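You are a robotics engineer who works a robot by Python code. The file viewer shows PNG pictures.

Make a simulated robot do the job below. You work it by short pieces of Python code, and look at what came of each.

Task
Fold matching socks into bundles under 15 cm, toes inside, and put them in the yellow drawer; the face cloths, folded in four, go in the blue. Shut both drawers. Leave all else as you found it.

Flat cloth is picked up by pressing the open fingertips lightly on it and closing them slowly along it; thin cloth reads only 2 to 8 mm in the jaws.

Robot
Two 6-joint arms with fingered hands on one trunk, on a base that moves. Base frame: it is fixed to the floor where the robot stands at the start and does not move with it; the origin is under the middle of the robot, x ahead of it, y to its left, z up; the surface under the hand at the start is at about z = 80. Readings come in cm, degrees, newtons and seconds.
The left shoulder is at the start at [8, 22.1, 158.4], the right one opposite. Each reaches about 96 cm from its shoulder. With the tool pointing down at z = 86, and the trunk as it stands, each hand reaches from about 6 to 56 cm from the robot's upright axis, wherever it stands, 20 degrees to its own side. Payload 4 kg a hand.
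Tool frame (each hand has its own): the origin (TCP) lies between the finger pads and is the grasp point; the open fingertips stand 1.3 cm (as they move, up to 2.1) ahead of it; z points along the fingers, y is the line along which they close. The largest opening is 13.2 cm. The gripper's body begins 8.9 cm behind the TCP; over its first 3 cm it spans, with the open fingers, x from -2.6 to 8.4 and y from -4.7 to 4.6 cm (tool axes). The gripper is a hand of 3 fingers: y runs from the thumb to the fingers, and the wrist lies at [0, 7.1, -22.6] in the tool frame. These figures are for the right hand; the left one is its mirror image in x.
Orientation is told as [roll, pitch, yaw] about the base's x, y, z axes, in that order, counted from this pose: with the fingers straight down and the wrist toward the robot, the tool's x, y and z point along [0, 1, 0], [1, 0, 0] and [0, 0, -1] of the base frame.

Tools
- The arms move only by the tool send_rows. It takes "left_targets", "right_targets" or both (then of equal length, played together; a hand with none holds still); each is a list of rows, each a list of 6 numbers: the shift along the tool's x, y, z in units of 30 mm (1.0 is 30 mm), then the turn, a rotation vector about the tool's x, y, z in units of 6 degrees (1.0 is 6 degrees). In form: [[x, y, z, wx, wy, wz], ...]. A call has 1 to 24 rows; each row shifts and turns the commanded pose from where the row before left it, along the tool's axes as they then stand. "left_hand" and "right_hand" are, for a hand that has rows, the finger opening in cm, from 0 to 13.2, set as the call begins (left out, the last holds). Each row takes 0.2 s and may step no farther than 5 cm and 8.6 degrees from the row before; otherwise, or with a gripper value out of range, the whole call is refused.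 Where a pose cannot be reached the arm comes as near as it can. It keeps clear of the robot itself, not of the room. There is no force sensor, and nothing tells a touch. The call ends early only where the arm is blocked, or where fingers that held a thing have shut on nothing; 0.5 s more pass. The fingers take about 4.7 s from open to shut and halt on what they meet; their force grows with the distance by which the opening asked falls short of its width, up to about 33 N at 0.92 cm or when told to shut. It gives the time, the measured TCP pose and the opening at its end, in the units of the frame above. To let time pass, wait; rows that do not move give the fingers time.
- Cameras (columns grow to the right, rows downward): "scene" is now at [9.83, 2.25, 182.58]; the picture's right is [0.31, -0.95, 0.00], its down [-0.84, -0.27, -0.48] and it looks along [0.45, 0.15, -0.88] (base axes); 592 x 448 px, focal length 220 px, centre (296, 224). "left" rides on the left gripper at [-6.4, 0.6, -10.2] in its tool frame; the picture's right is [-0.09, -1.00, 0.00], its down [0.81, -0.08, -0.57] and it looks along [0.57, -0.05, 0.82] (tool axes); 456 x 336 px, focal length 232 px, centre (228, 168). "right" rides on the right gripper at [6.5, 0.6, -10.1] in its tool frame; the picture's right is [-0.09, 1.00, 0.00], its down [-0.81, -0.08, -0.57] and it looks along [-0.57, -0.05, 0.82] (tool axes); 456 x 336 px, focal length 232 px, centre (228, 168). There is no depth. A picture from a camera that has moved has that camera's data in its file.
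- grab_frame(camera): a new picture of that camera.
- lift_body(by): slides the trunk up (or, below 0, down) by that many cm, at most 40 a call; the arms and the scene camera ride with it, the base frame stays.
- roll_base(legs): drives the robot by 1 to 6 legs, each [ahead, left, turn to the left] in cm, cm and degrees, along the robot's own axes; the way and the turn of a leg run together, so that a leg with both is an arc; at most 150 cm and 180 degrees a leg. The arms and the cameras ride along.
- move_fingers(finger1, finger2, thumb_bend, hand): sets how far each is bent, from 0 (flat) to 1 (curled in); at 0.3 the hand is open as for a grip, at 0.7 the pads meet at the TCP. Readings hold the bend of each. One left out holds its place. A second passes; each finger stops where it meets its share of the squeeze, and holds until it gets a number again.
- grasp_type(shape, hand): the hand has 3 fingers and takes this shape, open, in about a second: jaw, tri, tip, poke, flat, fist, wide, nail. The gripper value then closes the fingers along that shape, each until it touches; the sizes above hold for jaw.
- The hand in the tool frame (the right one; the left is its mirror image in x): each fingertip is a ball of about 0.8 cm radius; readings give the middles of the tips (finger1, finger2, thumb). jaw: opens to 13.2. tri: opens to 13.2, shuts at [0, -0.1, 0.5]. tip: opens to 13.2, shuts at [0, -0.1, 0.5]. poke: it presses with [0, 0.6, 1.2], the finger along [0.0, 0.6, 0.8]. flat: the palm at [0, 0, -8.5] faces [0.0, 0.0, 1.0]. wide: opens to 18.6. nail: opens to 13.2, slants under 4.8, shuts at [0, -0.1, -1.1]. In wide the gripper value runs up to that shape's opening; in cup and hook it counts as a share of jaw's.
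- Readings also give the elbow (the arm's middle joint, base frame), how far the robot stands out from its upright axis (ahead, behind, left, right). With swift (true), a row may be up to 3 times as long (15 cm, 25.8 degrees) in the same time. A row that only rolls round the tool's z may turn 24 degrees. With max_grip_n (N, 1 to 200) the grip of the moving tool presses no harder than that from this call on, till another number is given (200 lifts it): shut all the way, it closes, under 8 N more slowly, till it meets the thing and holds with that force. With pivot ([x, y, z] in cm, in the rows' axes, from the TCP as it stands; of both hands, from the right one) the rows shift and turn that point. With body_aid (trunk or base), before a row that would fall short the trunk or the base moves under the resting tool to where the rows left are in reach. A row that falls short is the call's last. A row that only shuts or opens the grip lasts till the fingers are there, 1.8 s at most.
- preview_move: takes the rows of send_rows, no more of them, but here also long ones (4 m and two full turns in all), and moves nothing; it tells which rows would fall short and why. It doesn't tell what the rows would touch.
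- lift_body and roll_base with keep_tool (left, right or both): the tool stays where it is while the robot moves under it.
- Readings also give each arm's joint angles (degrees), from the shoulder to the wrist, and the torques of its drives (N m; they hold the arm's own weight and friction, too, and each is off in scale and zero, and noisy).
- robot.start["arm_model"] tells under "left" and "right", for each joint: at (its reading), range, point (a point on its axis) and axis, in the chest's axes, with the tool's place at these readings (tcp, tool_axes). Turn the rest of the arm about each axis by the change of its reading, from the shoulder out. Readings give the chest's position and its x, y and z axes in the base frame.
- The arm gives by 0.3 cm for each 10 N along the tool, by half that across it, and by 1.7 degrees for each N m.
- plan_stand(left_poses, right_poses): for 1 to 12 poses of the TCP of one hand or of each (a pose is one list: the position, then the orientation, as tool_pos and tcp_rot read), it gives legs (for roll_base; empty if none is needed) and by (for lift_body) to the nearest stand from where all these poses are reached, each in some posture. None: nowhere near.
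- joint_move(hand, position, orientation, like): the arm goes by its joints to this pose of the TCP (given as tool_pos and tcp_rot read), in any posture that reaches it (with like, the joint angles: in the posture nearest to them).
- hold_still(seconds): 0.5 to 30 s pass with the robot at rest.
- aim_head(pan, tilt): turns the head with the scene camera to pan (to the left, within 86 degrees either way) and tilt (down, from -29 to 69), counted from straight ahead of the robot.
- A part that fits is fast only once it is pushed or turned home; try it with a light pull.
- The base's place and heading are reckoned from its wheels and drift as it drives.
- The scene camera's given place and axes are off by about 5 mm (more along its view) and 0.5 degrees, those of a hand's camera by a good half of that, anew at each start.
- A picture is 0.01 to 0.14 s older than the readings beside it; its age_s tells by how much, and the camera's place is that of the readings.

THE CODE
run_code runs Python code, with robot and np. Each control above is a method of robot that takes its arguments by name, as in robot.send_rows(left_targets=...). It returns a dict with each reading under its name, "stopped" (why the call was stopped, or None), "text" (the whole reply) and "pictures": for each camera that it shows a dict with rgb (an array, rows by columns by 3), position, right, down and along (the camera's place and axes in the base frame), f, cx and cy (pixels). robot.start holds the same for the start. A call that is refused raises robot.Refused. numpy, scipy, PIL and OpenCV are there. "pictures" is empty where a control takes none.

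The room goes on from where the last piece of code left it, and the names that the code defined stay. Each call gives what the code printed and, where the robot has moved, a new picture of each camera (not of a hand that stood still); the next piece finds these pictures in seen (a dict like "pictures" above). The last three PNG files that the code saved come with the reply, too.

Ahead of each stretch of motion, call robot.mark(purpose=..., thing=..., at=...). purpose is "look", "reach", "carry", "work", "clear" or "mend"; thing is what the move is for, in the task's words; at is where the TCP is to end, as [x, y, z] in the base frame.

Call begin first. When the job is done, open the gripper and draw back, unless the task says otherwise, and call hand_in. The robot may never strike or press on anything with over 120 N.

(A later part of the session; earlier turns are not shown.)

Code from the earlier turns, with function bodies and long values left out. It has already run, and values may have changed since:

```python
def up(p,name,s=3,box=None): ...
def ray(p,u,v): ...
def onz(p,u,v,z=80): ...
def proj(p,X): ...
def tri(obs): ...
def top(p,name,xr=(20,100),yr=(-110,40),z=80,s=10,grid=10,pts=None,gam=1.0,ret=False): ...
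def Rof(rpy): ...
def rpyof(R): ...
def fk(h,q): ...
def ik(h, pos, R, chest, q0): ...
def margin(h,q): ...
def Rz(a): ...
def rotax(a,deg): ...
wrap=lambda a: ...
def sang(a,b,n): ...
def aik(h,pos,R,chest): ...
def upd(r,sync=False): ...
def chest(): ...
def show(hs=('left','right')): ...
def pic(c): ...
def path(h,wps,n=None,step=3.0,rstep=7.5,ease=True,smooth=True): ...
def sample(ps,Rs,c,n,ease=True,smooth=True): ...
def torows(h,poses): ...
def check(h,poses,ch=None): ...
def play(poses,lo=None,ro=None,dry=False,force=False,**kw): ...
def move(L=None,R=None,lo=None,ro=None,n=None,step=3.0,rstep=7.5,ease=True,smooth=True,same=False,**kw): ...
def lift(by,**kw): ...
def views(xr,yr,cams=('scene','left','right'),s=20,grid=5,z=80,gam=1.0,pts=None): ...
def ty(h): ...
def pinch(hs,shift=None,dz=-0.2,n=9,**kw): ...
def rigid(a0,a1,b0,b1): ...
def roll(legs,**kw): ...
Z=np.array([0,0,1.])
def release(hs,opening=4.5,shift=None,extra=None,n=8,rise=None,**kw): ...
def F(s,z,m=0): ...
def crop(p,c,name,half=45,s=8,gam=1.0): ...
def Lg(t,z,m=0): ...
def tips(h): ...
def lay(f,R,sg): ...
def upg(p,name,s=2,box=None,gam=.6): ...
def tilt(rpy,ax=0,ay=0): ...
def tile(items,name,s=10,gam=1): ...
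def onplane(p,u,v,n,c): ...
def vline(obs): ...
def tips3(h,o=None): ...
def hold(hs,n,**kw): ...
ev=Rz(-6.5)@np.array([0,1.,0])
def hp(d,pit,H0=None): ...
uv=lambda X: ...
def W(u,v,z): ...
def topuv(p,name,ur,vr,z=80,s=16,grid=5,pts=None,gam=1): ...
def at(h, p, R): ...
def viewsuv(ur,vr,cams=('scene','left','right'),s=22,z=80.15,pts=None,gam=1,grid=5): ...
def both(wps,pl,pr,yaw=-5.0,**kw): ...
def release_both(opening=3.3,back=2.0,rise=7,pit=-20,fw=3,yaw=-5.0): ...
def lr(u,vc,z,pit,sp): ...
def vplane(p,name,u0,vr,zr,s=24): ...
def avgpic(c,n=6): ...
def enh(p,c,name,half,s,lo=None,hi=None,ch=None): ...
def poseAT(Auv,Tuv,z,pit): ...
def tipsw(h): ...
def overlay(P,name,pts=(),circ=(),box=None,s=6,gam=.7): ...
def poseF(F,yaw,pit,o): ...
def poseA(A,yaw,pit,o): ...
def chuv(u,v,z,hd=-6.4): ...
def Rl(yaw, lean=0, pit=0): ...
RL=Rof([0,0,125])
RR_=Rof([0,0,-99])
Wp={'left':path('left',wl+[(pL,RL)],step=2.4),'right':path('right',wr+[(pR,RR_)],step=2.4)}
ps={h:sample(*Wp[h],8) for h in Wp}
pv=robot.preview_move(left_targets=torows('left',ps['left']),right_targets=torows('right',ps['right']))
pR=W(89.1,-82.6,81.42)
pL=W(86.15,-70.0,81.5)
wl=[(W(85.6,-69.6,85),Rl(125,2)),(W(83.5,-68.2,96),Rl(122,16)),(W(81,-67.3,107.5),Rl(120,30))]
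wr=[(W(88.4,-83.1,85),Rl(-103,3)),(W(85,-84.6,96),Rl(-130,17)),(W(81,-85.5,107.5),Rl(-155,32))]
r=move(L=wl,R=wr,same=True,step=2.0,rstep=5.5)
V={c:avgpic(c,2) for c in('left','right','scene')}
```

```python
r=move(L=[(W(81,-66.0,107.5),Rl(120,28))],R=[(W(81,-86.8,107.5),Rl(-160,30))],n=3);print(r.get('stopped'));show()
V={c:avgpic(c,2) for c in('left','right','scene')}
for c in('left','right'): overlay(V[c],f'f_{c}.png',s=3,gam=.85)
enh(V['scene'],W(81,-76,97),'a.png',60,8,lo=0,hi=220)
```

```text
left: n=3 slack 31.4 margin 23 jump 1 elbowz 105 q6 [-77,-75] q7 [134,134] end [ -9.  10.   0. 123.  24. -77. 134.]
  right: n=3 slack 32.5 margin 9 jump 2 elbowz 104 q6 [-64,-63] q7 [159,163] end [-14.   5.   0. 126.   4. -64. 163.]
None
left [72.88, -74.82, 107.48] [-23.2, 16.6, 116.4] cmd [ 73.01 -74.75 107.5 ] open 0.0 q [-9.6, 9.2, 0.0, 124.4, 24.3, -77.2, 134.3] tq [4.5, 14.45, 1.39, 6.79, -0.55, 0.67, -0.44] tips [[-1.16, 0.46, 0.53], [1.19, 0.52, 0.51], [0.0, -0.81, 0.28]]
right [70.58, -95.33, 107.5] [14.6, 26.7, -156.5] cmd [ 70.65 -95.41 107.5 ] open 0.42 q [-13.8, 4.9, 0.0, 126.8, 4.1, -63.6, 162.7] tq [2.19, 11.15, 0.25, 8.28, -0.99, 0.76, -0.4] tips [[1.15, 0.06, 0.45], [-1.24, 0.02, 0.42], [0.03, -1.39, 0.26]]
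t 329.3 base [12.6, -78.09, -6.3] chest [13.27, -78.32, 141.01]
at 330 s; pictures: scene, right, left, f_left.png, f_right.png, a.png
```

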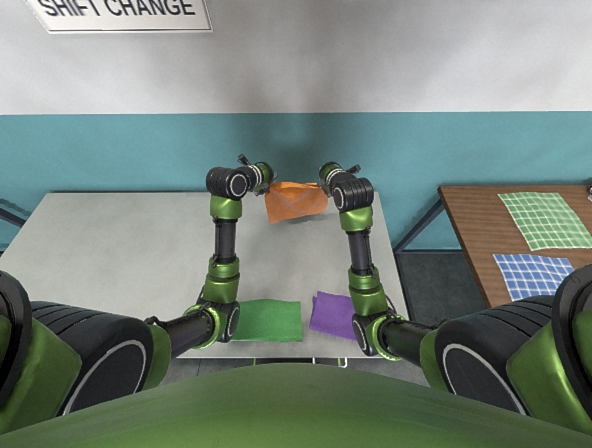

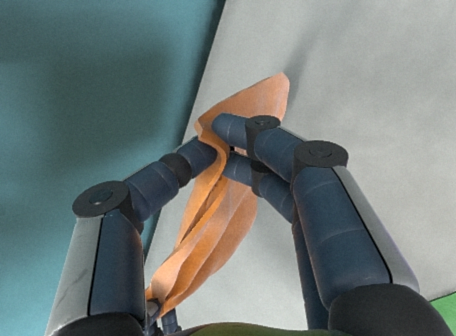

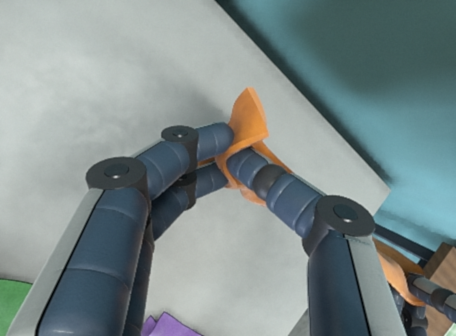

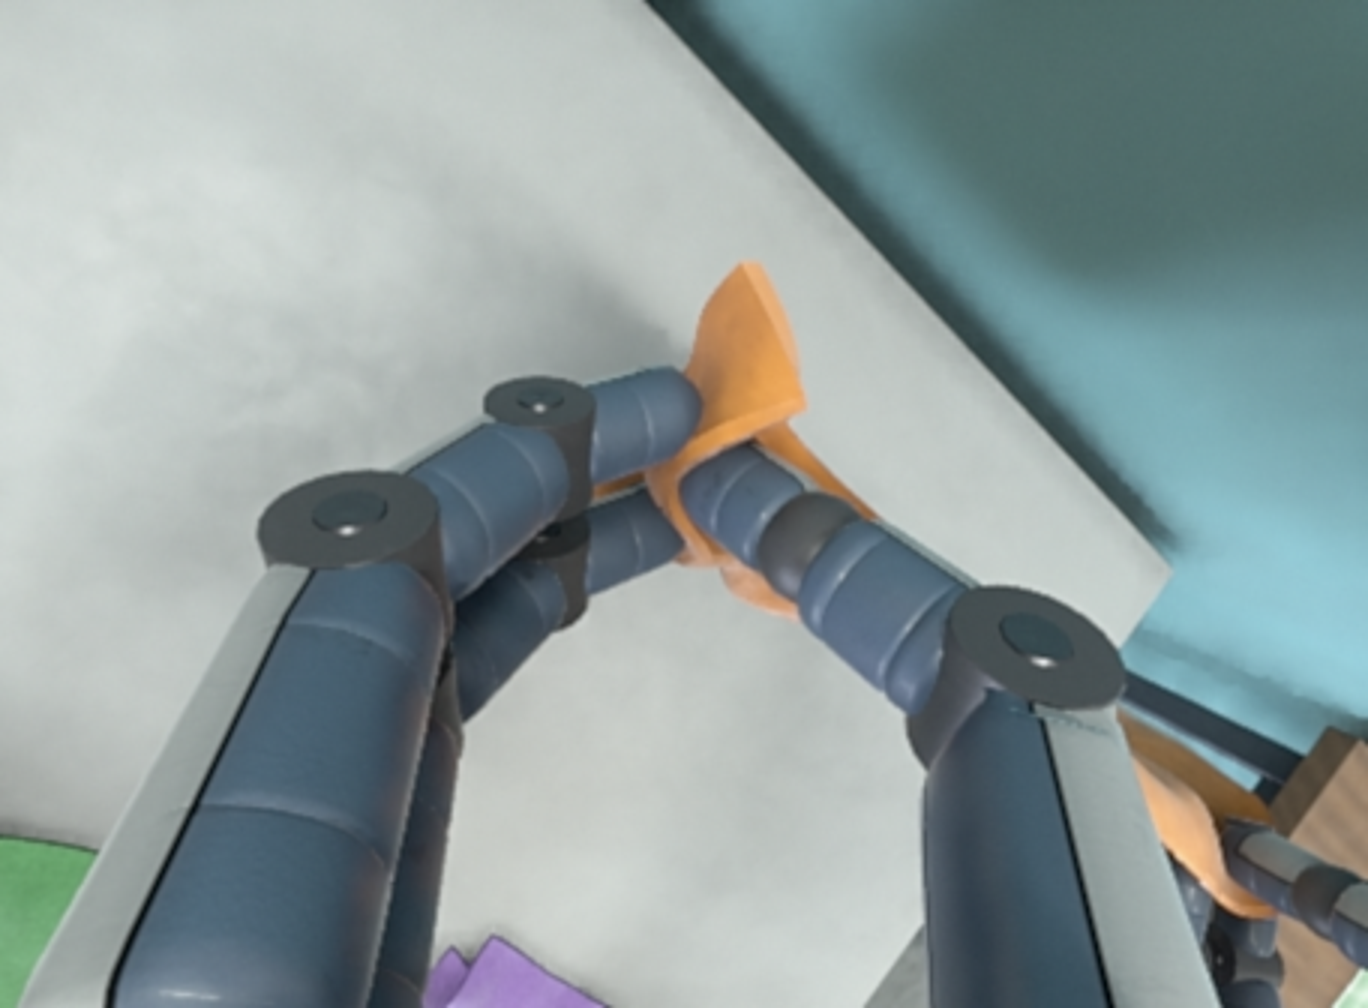

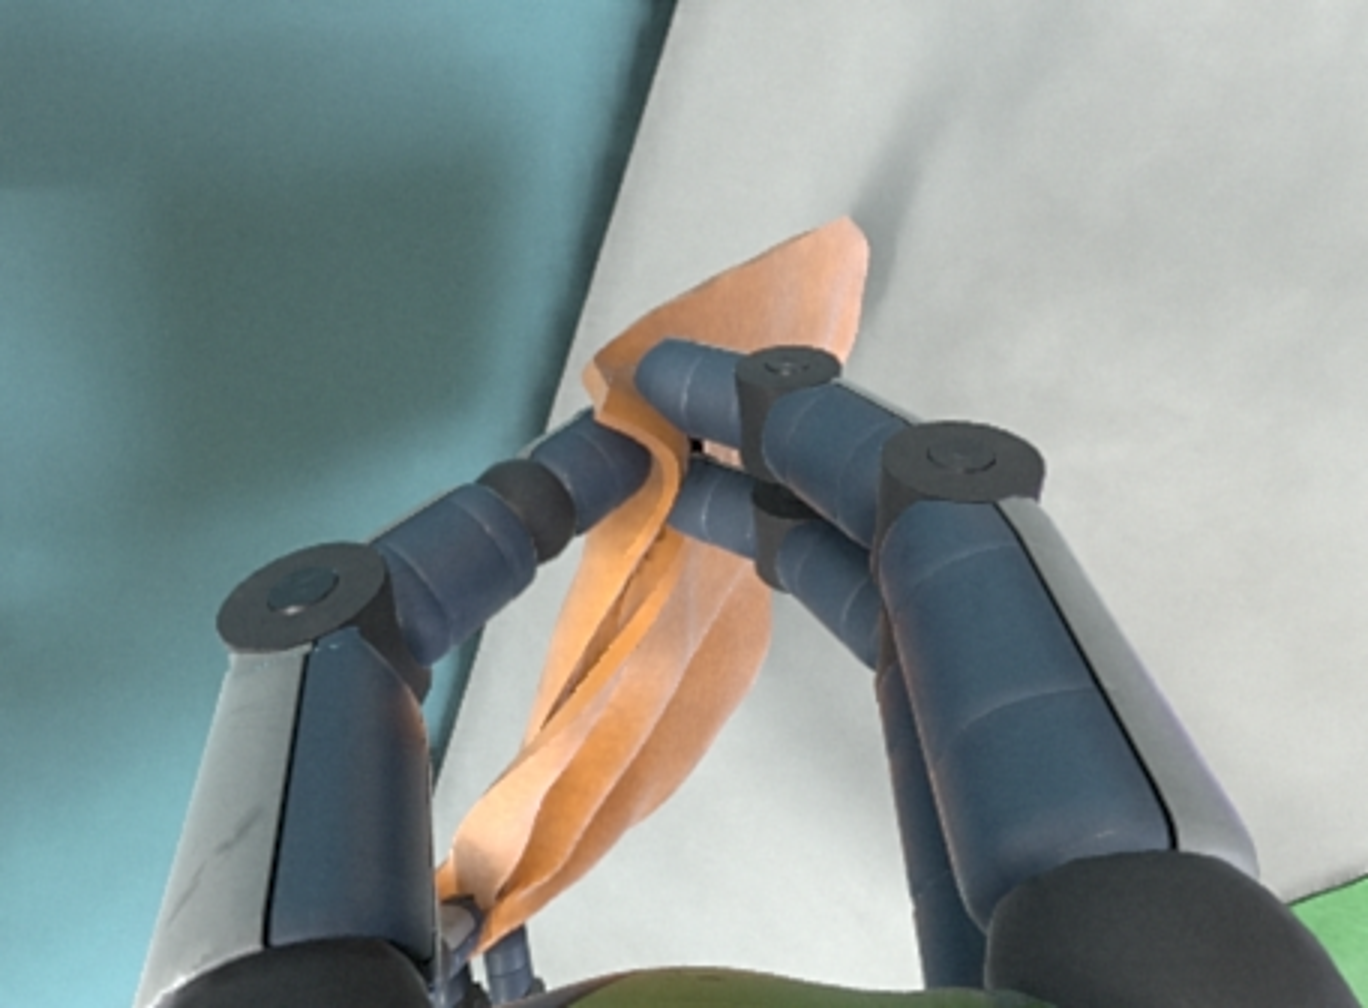

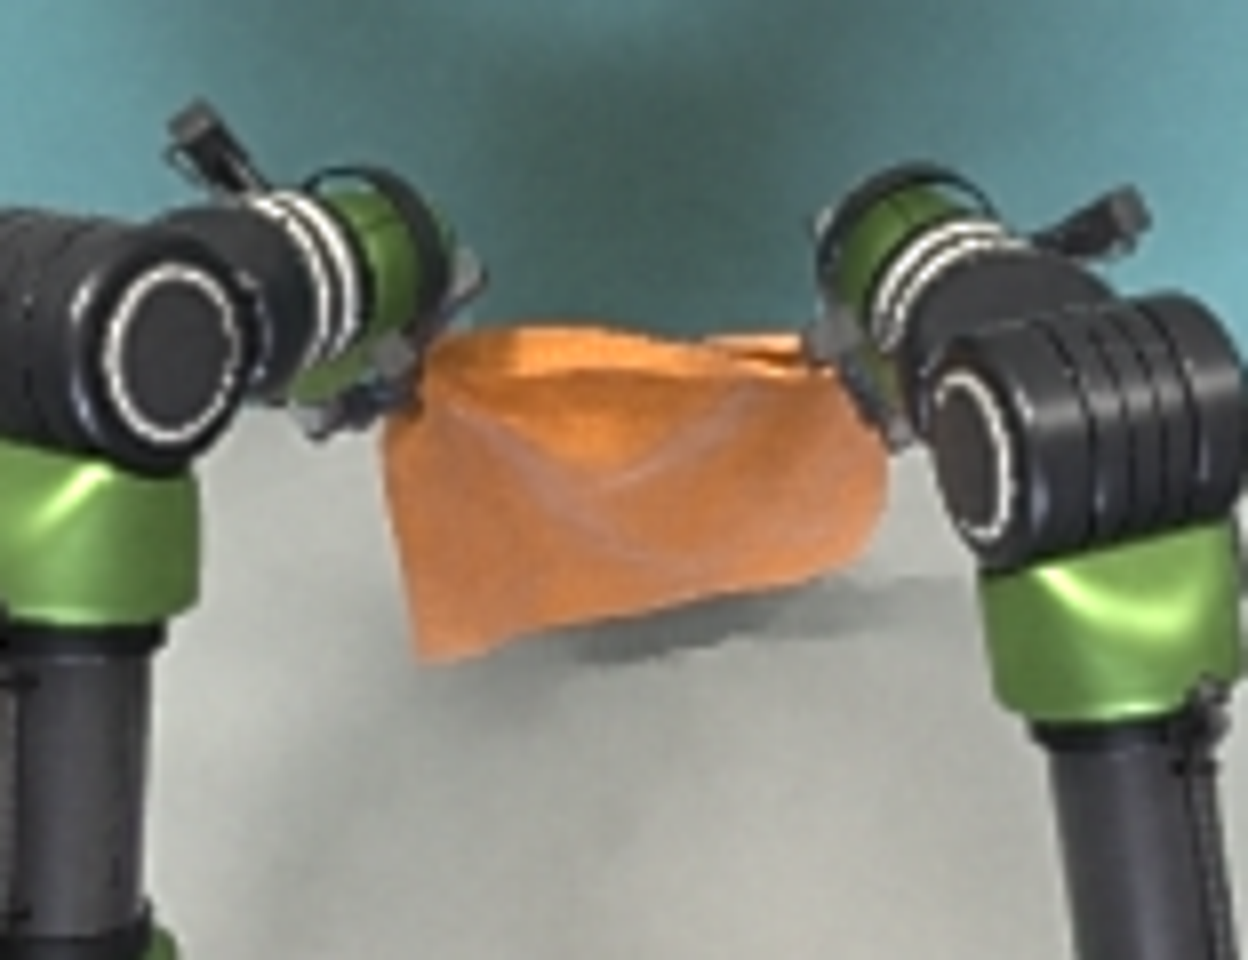

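```python
Rr=V['right'];S=V['scene']
pts=[]
for px in((850,217),(868,242),(845,360),(770,620),(630,830)):
    o,d=ray(Rr,px[0]/3-.33,px[1]/3-.33)
    print(px,[tuple(uv(o+d*(z-o[2])/d[2])) for z in(100,95,90,85,82)])
    pts+= [o+d*(z-o[2])/d[2] for z in(100,95,90,85,82)] if px==(850,217) else []
S=avgpic('scene',8)
u0,v0=proj(S,W(81,-76,97));overlay(S,'a.png',pts=pts,box=(int(u0-45),int(v0-30),int(u0+45),int(v0+35)),s=14,gam=1.2)
o,d=ray(S,u0-78+418/8,v0-60+665/8);print([tuple(uv(o+d*(z-o[2])/d[2])) for z in(90,87,85,83,81)])
print(uv(S['position']))
```

```text
(850, 217) [(np.float64(82.2), np.float64(-90.6), np.float64(100.0)), (np.float64(83.5), np.float64(-90.0), np.float64(95.0)), (np.float64(84.7), np.float64(-89.4), np.float64(90.0)), (np.float64(86.0), np.float64(-88.7), np.float64(85.0)), (np.float64(86.7), np.float64(-88.4), np.float64(82.0))]
(868, 242) [(np.float64(81.6), np.float64(-90.4), np.float64(100.0)), (np.float64(82.6), np.float64(-89.6), np.float64(95.0)), (np.float64(83.7), np.float64(-88.9), np.float64(90.0)), (np.float64(84.8), np.float64(-88.2), np.float64(85.0)), (np.float64(85.4), np.float64(-87.8), np.float64(82.0))]
(845, 360) [(np.float64(80.7), np.float64(-87.7), np.float64(100.0)), (np.float64(81.5), np.float64(-86.2), np.float64(95.0)), (np.float64(82.3), np.float64(-84.7), np.float64(90.0)), (np.float64(83.1), np.float64(-83.2), np.float64(85.0)), (np.float64(83.6), np.float64(-82.3), np.float64(82.0))]
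(770, 620) [(np.float64(78.8), np.float64(-79.5), np.float64(100.0)), (np.float64(79.1), np.float64(-75.7), np.float64(95.0)), (np.float64(79.4), np.float64(-71.9), np.float64(90.0)), (np.float64(79.7), np.float64(-68.1), np.float64(85.0)), (np.float64(79.8), np.float64(-65.8), np.float64(82.0))]
(630, 830) [(np.float64(79.1), np.float64(-66.5), np.float64(100.0)), (np.float64(79.5), np.float64(-59.0), np.float64(95.0)), (np.float64(79.8), np.float64(-51.5), np.float64(90.0)), (np.float64(80.2), np.float64(-43.9), np.float64(85.0)), (np.float64(80.4), np.float64(-39.4), np.float64(82.0))]
[(np.float64(74.8), np.float64(-65.9), np.float64(90.0)), (np.float64(76.5), np.float64(-65.4), np.float64(87.0)), (np.float64(77.7), np.float64(-65.2), np.float64(85.0)), (np.float64(78.8), np.float64(-64.9), np.float64(83.0)), (np.float64(79.9), np.float64(-64.6), np.float64(81.0))]
[ 31.9 -76.3 165.4]
at 330 s; pictures: a.png
```

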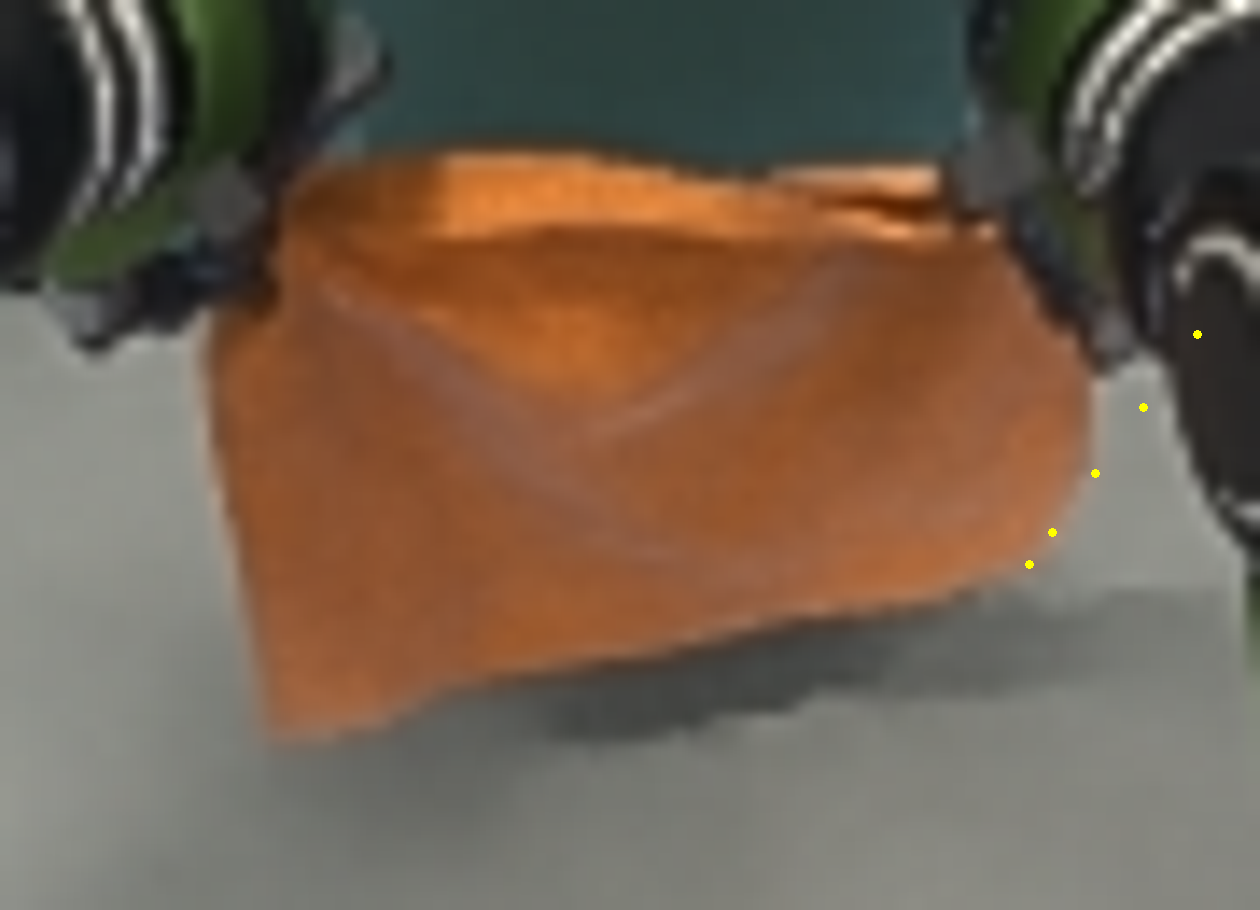

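```python
def wpo(lst,vc=-76.4,sp=21.0,yl=120,yr=-160):
    return [(W(u,vc+sp/2,z),Rl(yl,ln)) for u,z,ln in lst],[(W(u,vc-sp/2,z),Rl(yr,ln)) for u,z,ln in lst]
wl,wr=wpo([(79,104.8,28),(72,102,27),(64,97.3,22),(55.5,90.5,12)],yr=-158)
robot.mark(purpose='work',thing='orange face cloth: lay out and fold in half',at=list(wl[-1][0]))
r=move(L=wl,R=wr,same=True,step=1.9);print(r.get('stopped'));show()
V={c:avgpic(c,2) for c in('left','right','scene')}
for c in('left','right'): overlay(V[c],f'f_{c}.png',s=2,gam=.85)
topuv(V['scene'],'a.png',(50,86),(-98,-54),z=80.4,s=26,grid=2)
```

```text
left: n=18 slack 31.5 margin 10 jump 3 elbowz 103 q6 [-76,-61] q7 [133,139] end [-19. -31.   0. 135.  21. -61. 139.]
  right: n=18 slack 32.6 margin -7 jump 3 elbowz 103 q6 [-63,-52] q7 [161,179] end [-29. -33.   0. 135.  -5. -52. 179.]
Traceback (most recent call last):
  File "code122", line 5, in <module>
    r=move(L=wl,R=wr,same=True,step=1.9);print(r.get('stopped'));show()
  File "code8", line 55, in move
    return play({h:sample(*w,n,ease,smooth) for h,w in W.items()},lo,ro,**kw)
  File "code8", line 37, in play
    if not ok and not force: raise Exception('not feasible')
                             ^^^^^^^^^^^^^^^^^^^^^^^^^^^^^^^
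Exception: not feasible
at 330 s; pictures: none, as the robot has not moved
```

```python
def wpo(lst,vc=-76.4,sp=21.0):
    return [(W(u,vc+sp/2,z),Rl(yl,ln)) for u,z,ln,yl,yr in lst],[(W(u,vc-sp/2,z),Rl(yr,ln)) for u,z,ln,yl,yr in lst]
wl,wr=wpo([(79,104.8,28,120,-159),(72,102,27,120,-156),(64,97.3,22,120,-152),(55.5,90.5,12,120,-146)])
r=move(L=wl,R=wr,same=True,step=1.9);print(r.get('stopped'));show()
V={c:avgpic(c,2) for c in('left','right','scene')}
for c in('left','right'): overlay(V[c],f'f_{c}.png',s=2,gam=.85)
topuv(V['scene'],'a.png',(50,86),(-98,-54),z=80.4,s=26,grid=2)
```

```text
left: n=18 slack 31.5 margin 10 jump 3 elbowz 103 q6 [-76,-61] q7 [133,139] end [-19. -31.   0. 135.  21. -61. 139.]
  right: n=18 slack 32.6 margin 9 jump 3 elbowz 103 q6 [-63,-54] q7 [159,162] end [-24. -32.   0. 136.   9. -54. 159.]
None
left [47.51, -71.81, 90.44] [-9.7, 7.5, 119.2] cmd [ 47.68 -71.76  90.5 ] open 0.0 q [-19.7, -31.4, 0.0, 135.3, 21.3, -60.1, 138.9] tq [3.64, -2.65, 1.49, 7.79, -0.83, 0.48, -0.54] tips [[-1.16, 0.46, 0.53], [1.23, 0.44, 0.44], [0.0, -0.81, 0.28]]
right [45.21, -92.61, 90.53] [8.2, 9.5, -145.6] cmd [ 45.31 -92.62  90.5 ] open 0.4 q [-23.9, -33.1, 0.0, 135.9, 8.2, -53.3, 159.0] tq [1.23, -3.06, 0.3, 8.18, -0.95, 0.39, -0.47] tips [[1.15, 0.06, 0.45], [-1.24, 0.02, 0.42], [0.03, -1.39, 0.26]]
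t 334.2 base [12.6, -78.09, -6.3] chest [12.98, -78.31, 141.01]
at 334 s; pictures: scene, right, left, f_left.png, f_right.png, a.png
```

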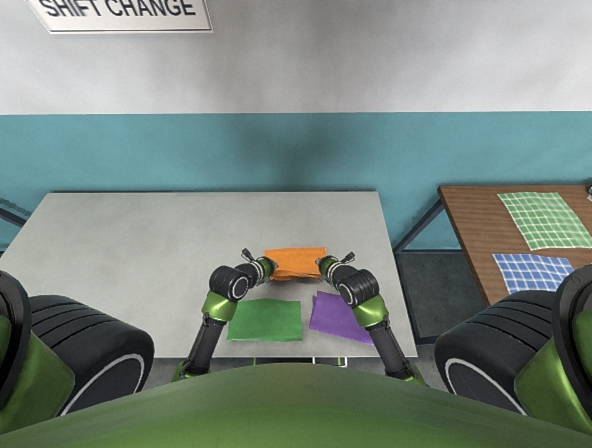

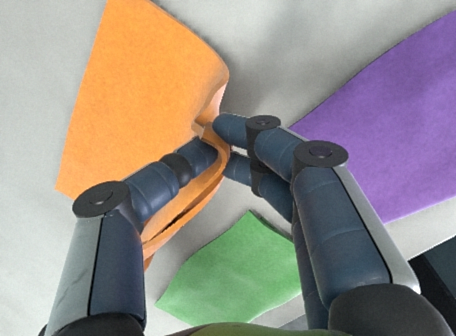

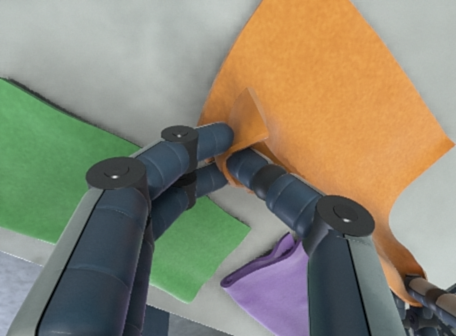

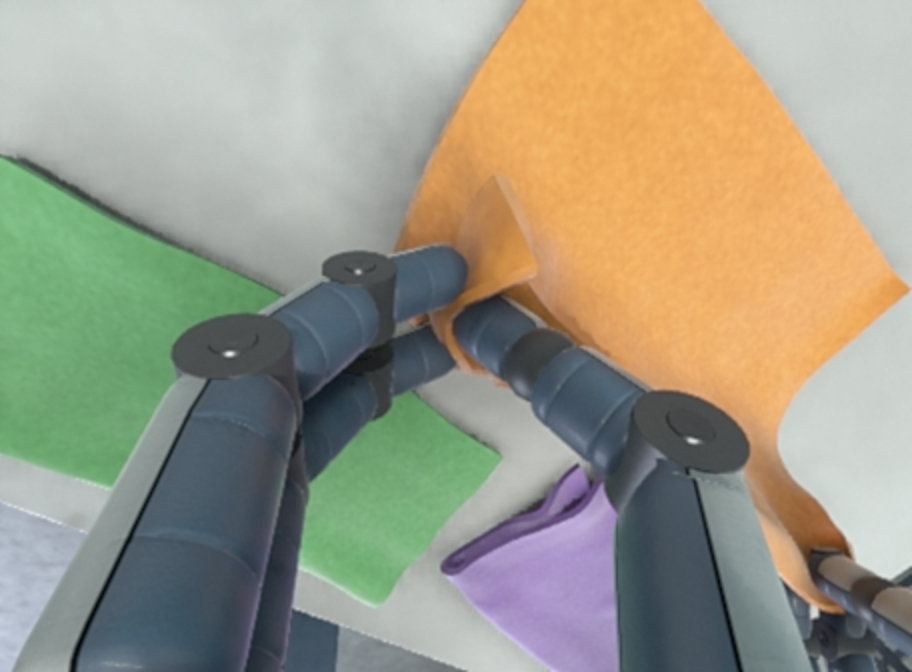

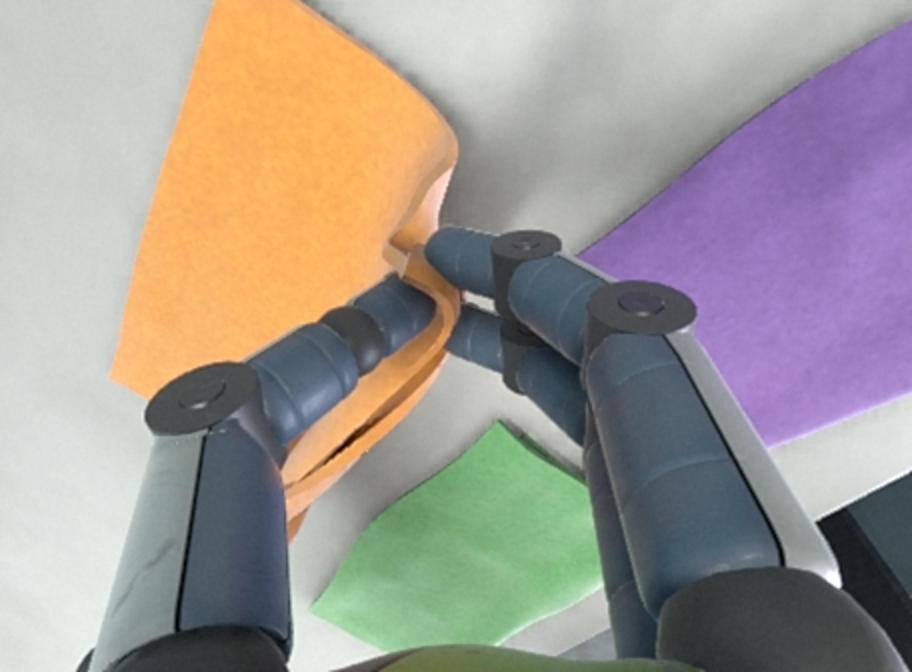

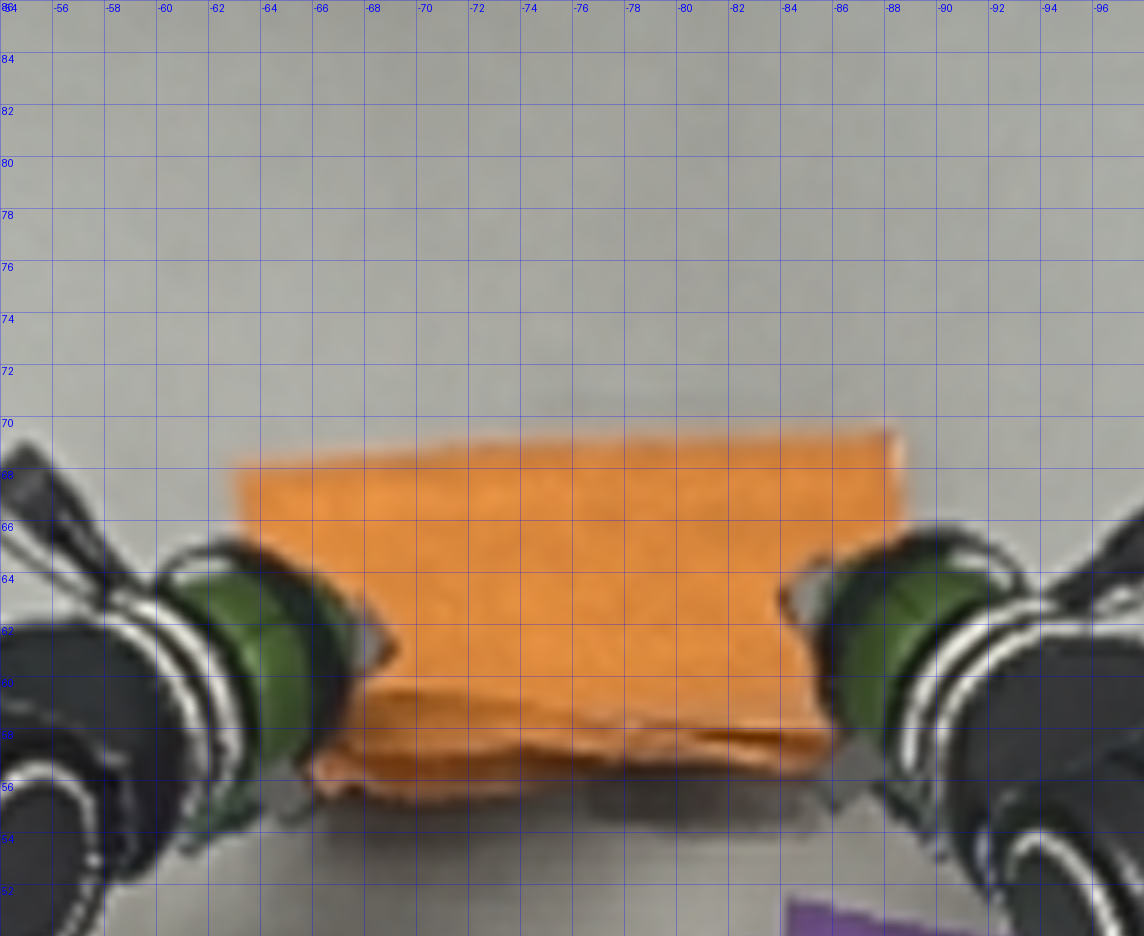

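```python
print(uv(onz(V['right'],54.7,188.7,80.4)),uv(onz(V['left'],454.2,144.2,80.4)))
wl=[(W(60,-66.0,88.6),Rl(120,8)),(W(63.4,-66.1,85.5),Rl(120,3)),(W(64.6,-66.2,83.0),Rl(120,0))]
wr=[(W(59.8,-87.0,88.6),Rl(-148,8)),(W(63.0,-87.1,85.5),Rl(-150,3)),(W(64.1,-87.2,83.1),Rl(-151,0))]
robot.mark(purpose='work',thing='orange face cloth: fold in half',at=list(wl[-1][0]))
r=move(L=wl,R=wr,same=True,step=1.6);print(r.get('stopped'));show()
V={c:avgpic(c,2) for c in('left','right','scene')}
for c in('left','right'): overlay(V[c],f'f_{c}.png',s=2,gam=.85)
topuv(V['scene'],'a.png',(50,76),(-98,-54),z=80.6,s=26,grid=2)
```

```text
[ 68.9 -63.6  80.4] [ 70.2 -89.7  80.4]
  left: n=9 slack 24.5 margin 13 jump 4 elbowz 103 q6 [-71,-63] q7 [135,138] end [-11. -10.   0. 110.  27. -70. 135.]
  right: n=9 slack 25.9 margin 13 jump 3 elbowz 104 q6 [-63,-56] q7 [156,158] end [-14. -13.   0. 112.  15. -63. 156.]
None
left [56.63, -73.15, 82.96] [0.0, 0.2, 119.9] cmd [ 56.69 -73.09  83.  ] open 0.0 q [-11.8, -10.6, 0.0, 110.4, 27.4, -69.9, 135.4] tq [4.34, 5.73, 1.4, 7.19, -0.94, 0.38, -0.55] tips [[-1.16, 0.46, 0.53], [1.23, 0.44, 0.44], [0.0, -0.81, 0.28]]
right [53.77, -93.89, 83.11] [0.2, 0.3, -151.0] cmd [ 53.82 -93.9   83.1 ] open 0.4 q [-13.8, -13.8, 0.0, 113.4, 15.4, -62.1, 155.9] tq [2.5, 4.59, 0.13, 8.27, -0.95, 0.34, -0.52] tips [[1.15, 0.06, 0.45], [-1.24, 0.02, 0.42], [0.03, -1.39, 0.26]]
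t 336.8 base [12.6, -78.09, -6.3] chest [13.12, -78.31, 141.01]
at 337 s; pictures: scene, right, left, f_left.png, f_right.png, a.png
```

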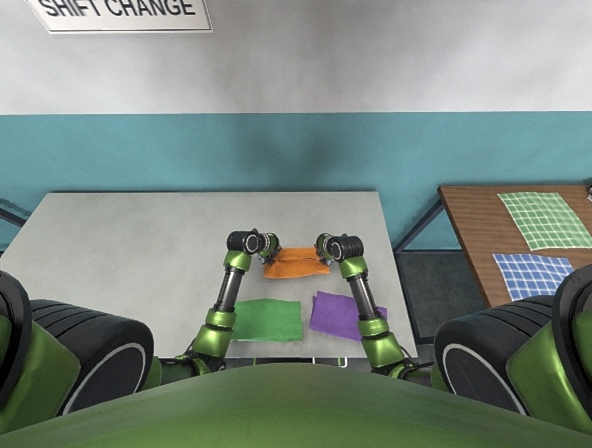

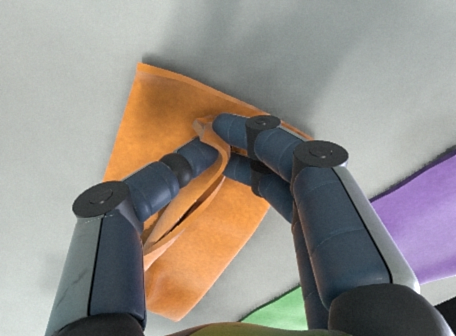

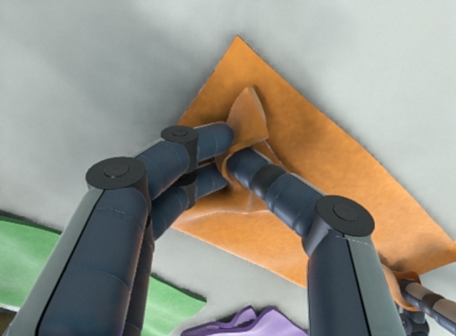

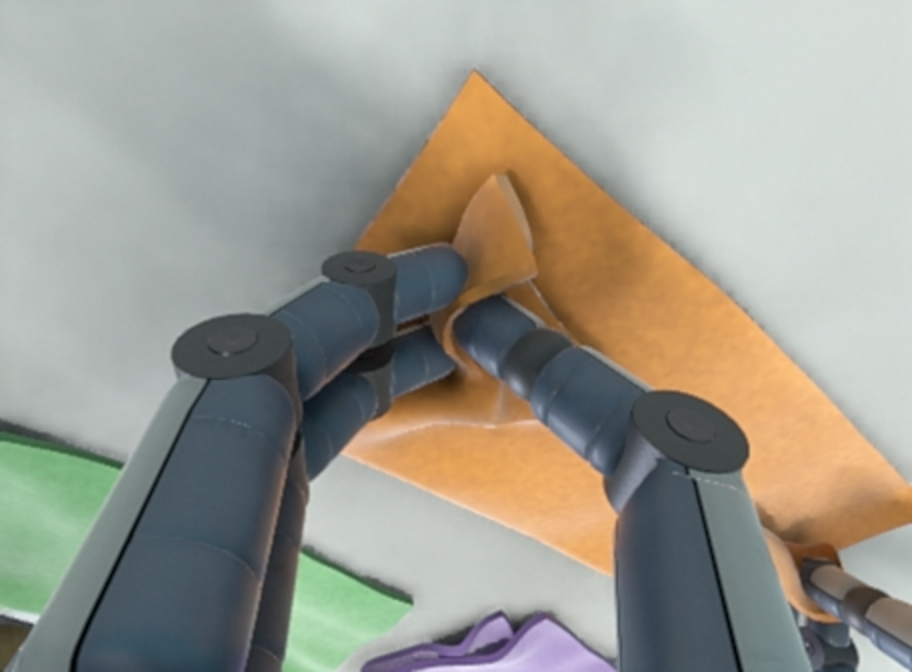

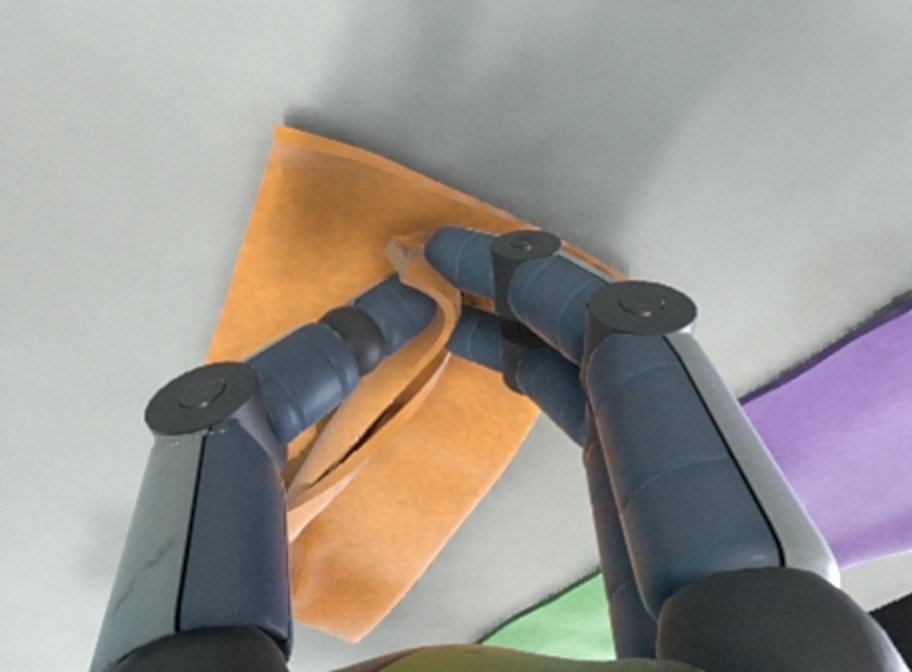

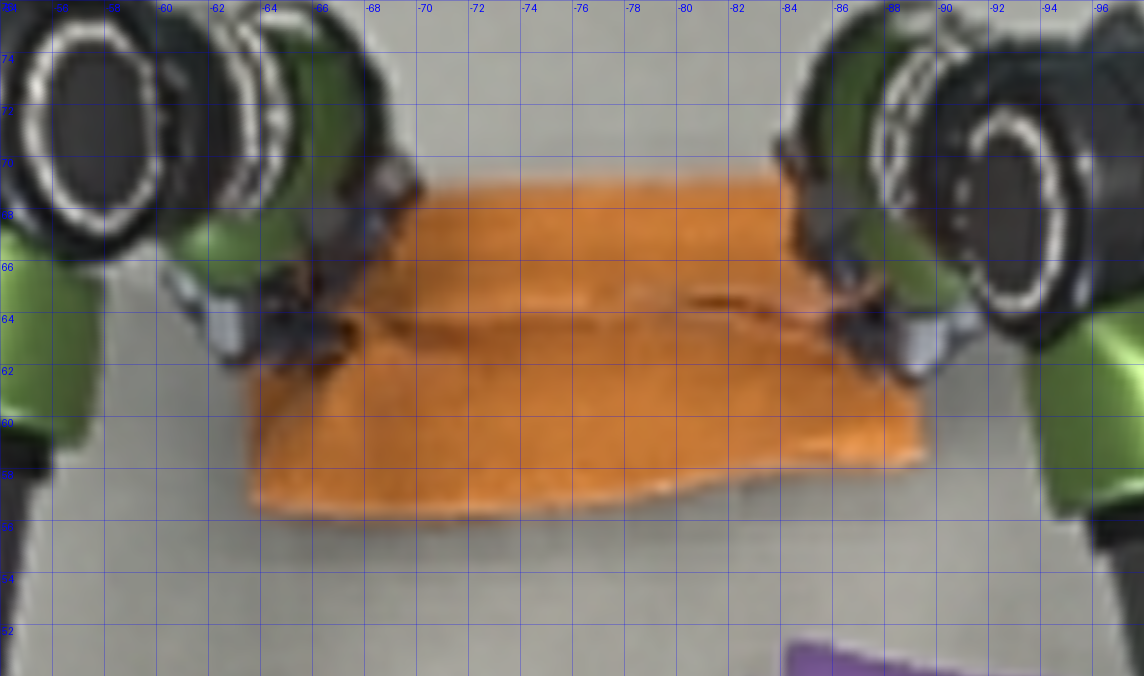

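```python
r=move(L=[(W(64.1,-66.2,82.7),None)],R=[(W(63.0,-87.3,83.0),None)],n=2)
robot.mark(purpose='clear',thing='orange face cloth',at=list(W(64,-76,91)))
r=release(['left','right'],opening=4.0,n=5,extra={'left':[0,0,.15],'right':[0,0,.4]},rise={'left':Z*8+ev*1.5,'right':Z*8-ev*1.5});print(r.get('stopped'));show()
V={c:avgpic(c,2) for c in('left','right','scene')}
for c in('left','right'): overlay(V[c],f'f_{c}.png',s=3,gam=.85)
topuv(V['scene'],'a.png',(50,76),(-98,-54),z=80.6,s=26,grid=2)
```

```text
left: n=2 slack 24.6 margin 37 jump 0 elbowz 103 q6 [-70,-70] q7 [135,135] end [-12. -11.   0. 110.  27. -70. 135.]
  right: n=2 slack 26.2 margin 16 jump 1 elbowz 104 q6 [-62,-62] q7 [156,156] end [-14. -15.   0. 114.  15. -62. 156.]
  left: n=10 slack 24.7 margin 25 jump 4 elbowz 103 q6 [-83,-70] q7 [135,139] end [ -9.  -9.   0. 122.  27. -83. 139.]
  right: n=10 slack 26.7 margin 14 jump 4 elbowz 104 q6 [-77,-62] q7 [156,158] end [-11. -13.   0. 127.  16. -77. 158.]
None
left [56.34, -71.48, 90.7] [0.0, 0.2, 119.9] cmd [ 56.36 -71.54  90.85] open 4.05 q [-9.1, -9.6, 0.0, 122.7, 27.3, -82.9, 139.2] tq [2.23, 7.38, 1.32, 7.72, 0.33, 0.4, -0.06] tips [[-1.23, 2.75, 0.5], [1.17, 2.75, 0.48], [0.03, -2.88, 0.38]]
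right [52.46, -95.4, 91.33] [0.2, 0.3, -151.0] cmd [ 52.54 -95.36  91.4 ] open 3.95 q [-11.1, -13.8, 0.0, 127.4, 15.6, -76.3, 157.2] tq [0.8, 4.93, 0.48, 8.8, -0.01, 0.39, -0.12] tips [[1.2, 2.81, 0.42], [-1.13, 2.84, 0.5], [-0.09, -2.86, 0.4]]
t 340.2 base [12.6, -78.09, -6.3] chest [13.13, -78.31, 141.01]
at 340 s; pictures: scene, right, left, f_left.png, f_right.png, a.png
```

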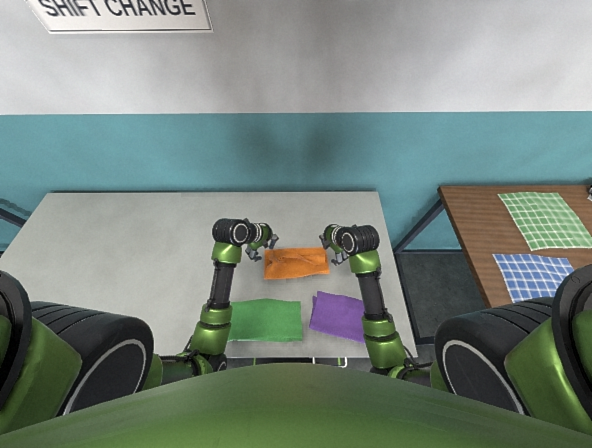

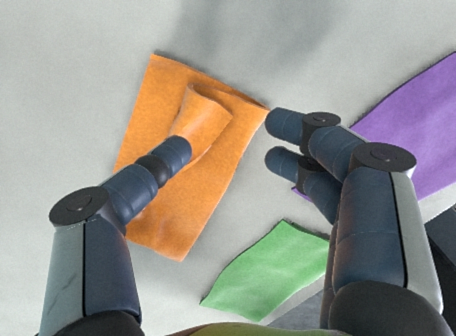

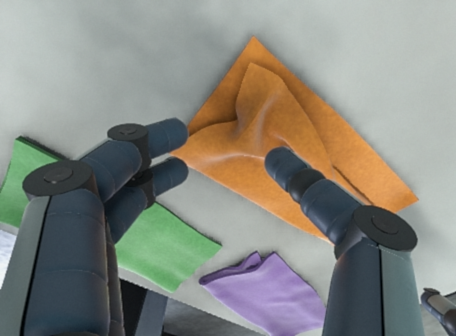

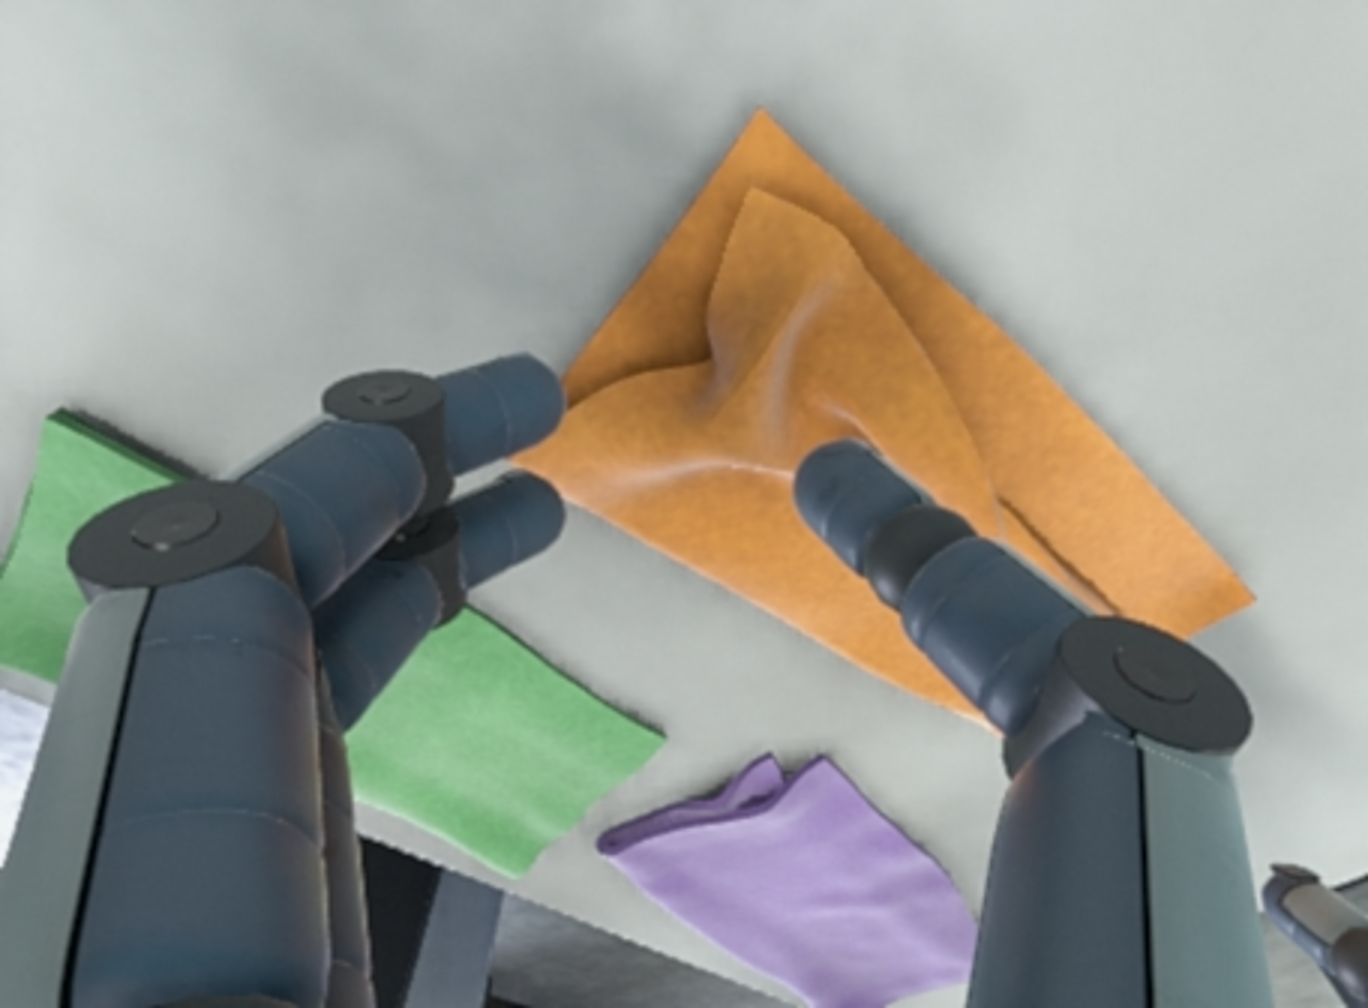

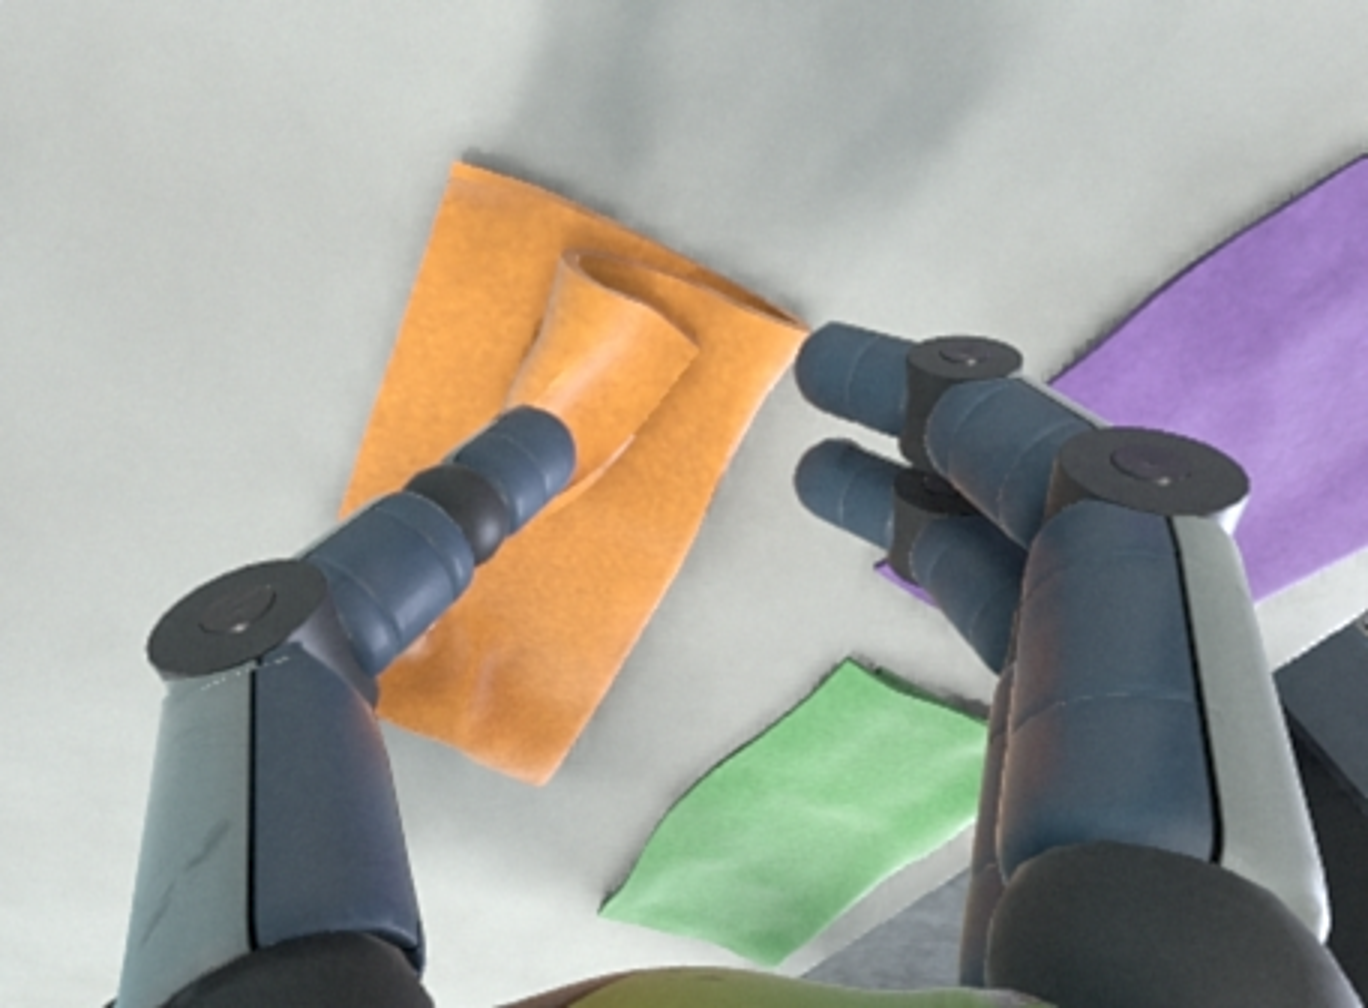

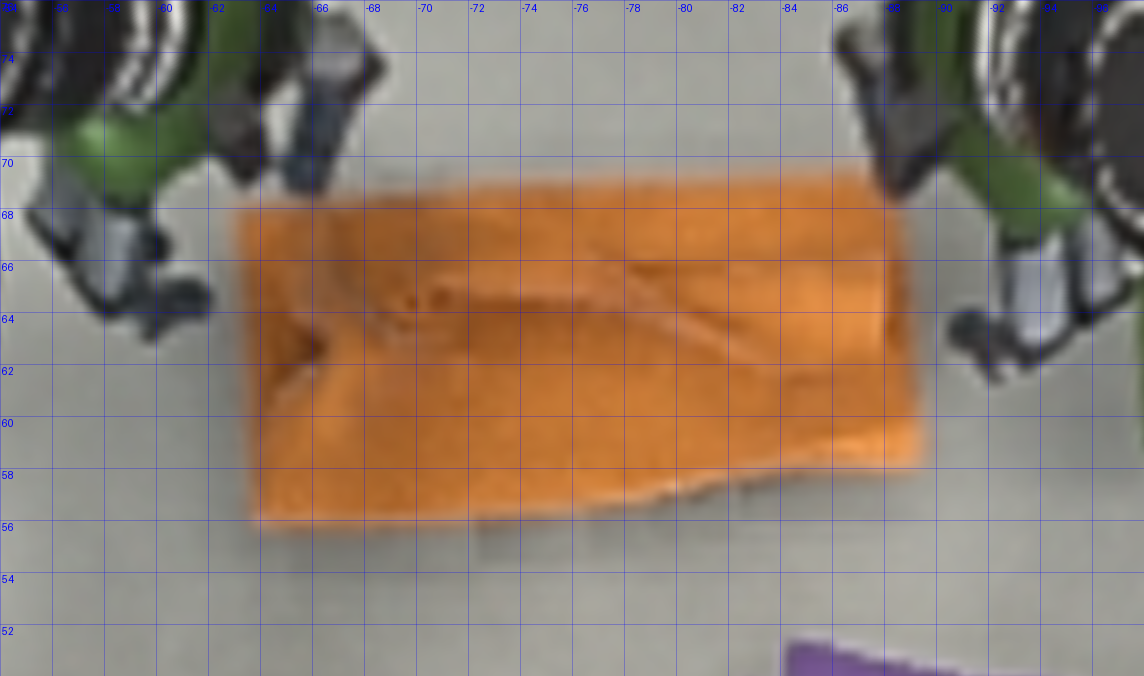

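```python
V={c:avgpic(c,6) for c in('left','right','scene')}
topuv(V['right'],'a.png',(54,74),(-94,-70),z=81.2,s=45,grid=1)
topuv(V['left'],'b.png',(54,74),(-84,-60),z=81.0,s=45,grid=1)
topuv(V['scene'],'c.png',(54,74),(-92,-60),z=81.2,s=36,grid=2,gam=1.3)
print(uv(V['right']['position']),uv(V['left']['position']))
```

```text
[ 66.2 -94.5 101.5] [ 68.9 -60.3 100.9]
at 340 s; pictures: a.png, b.png, c.png
```

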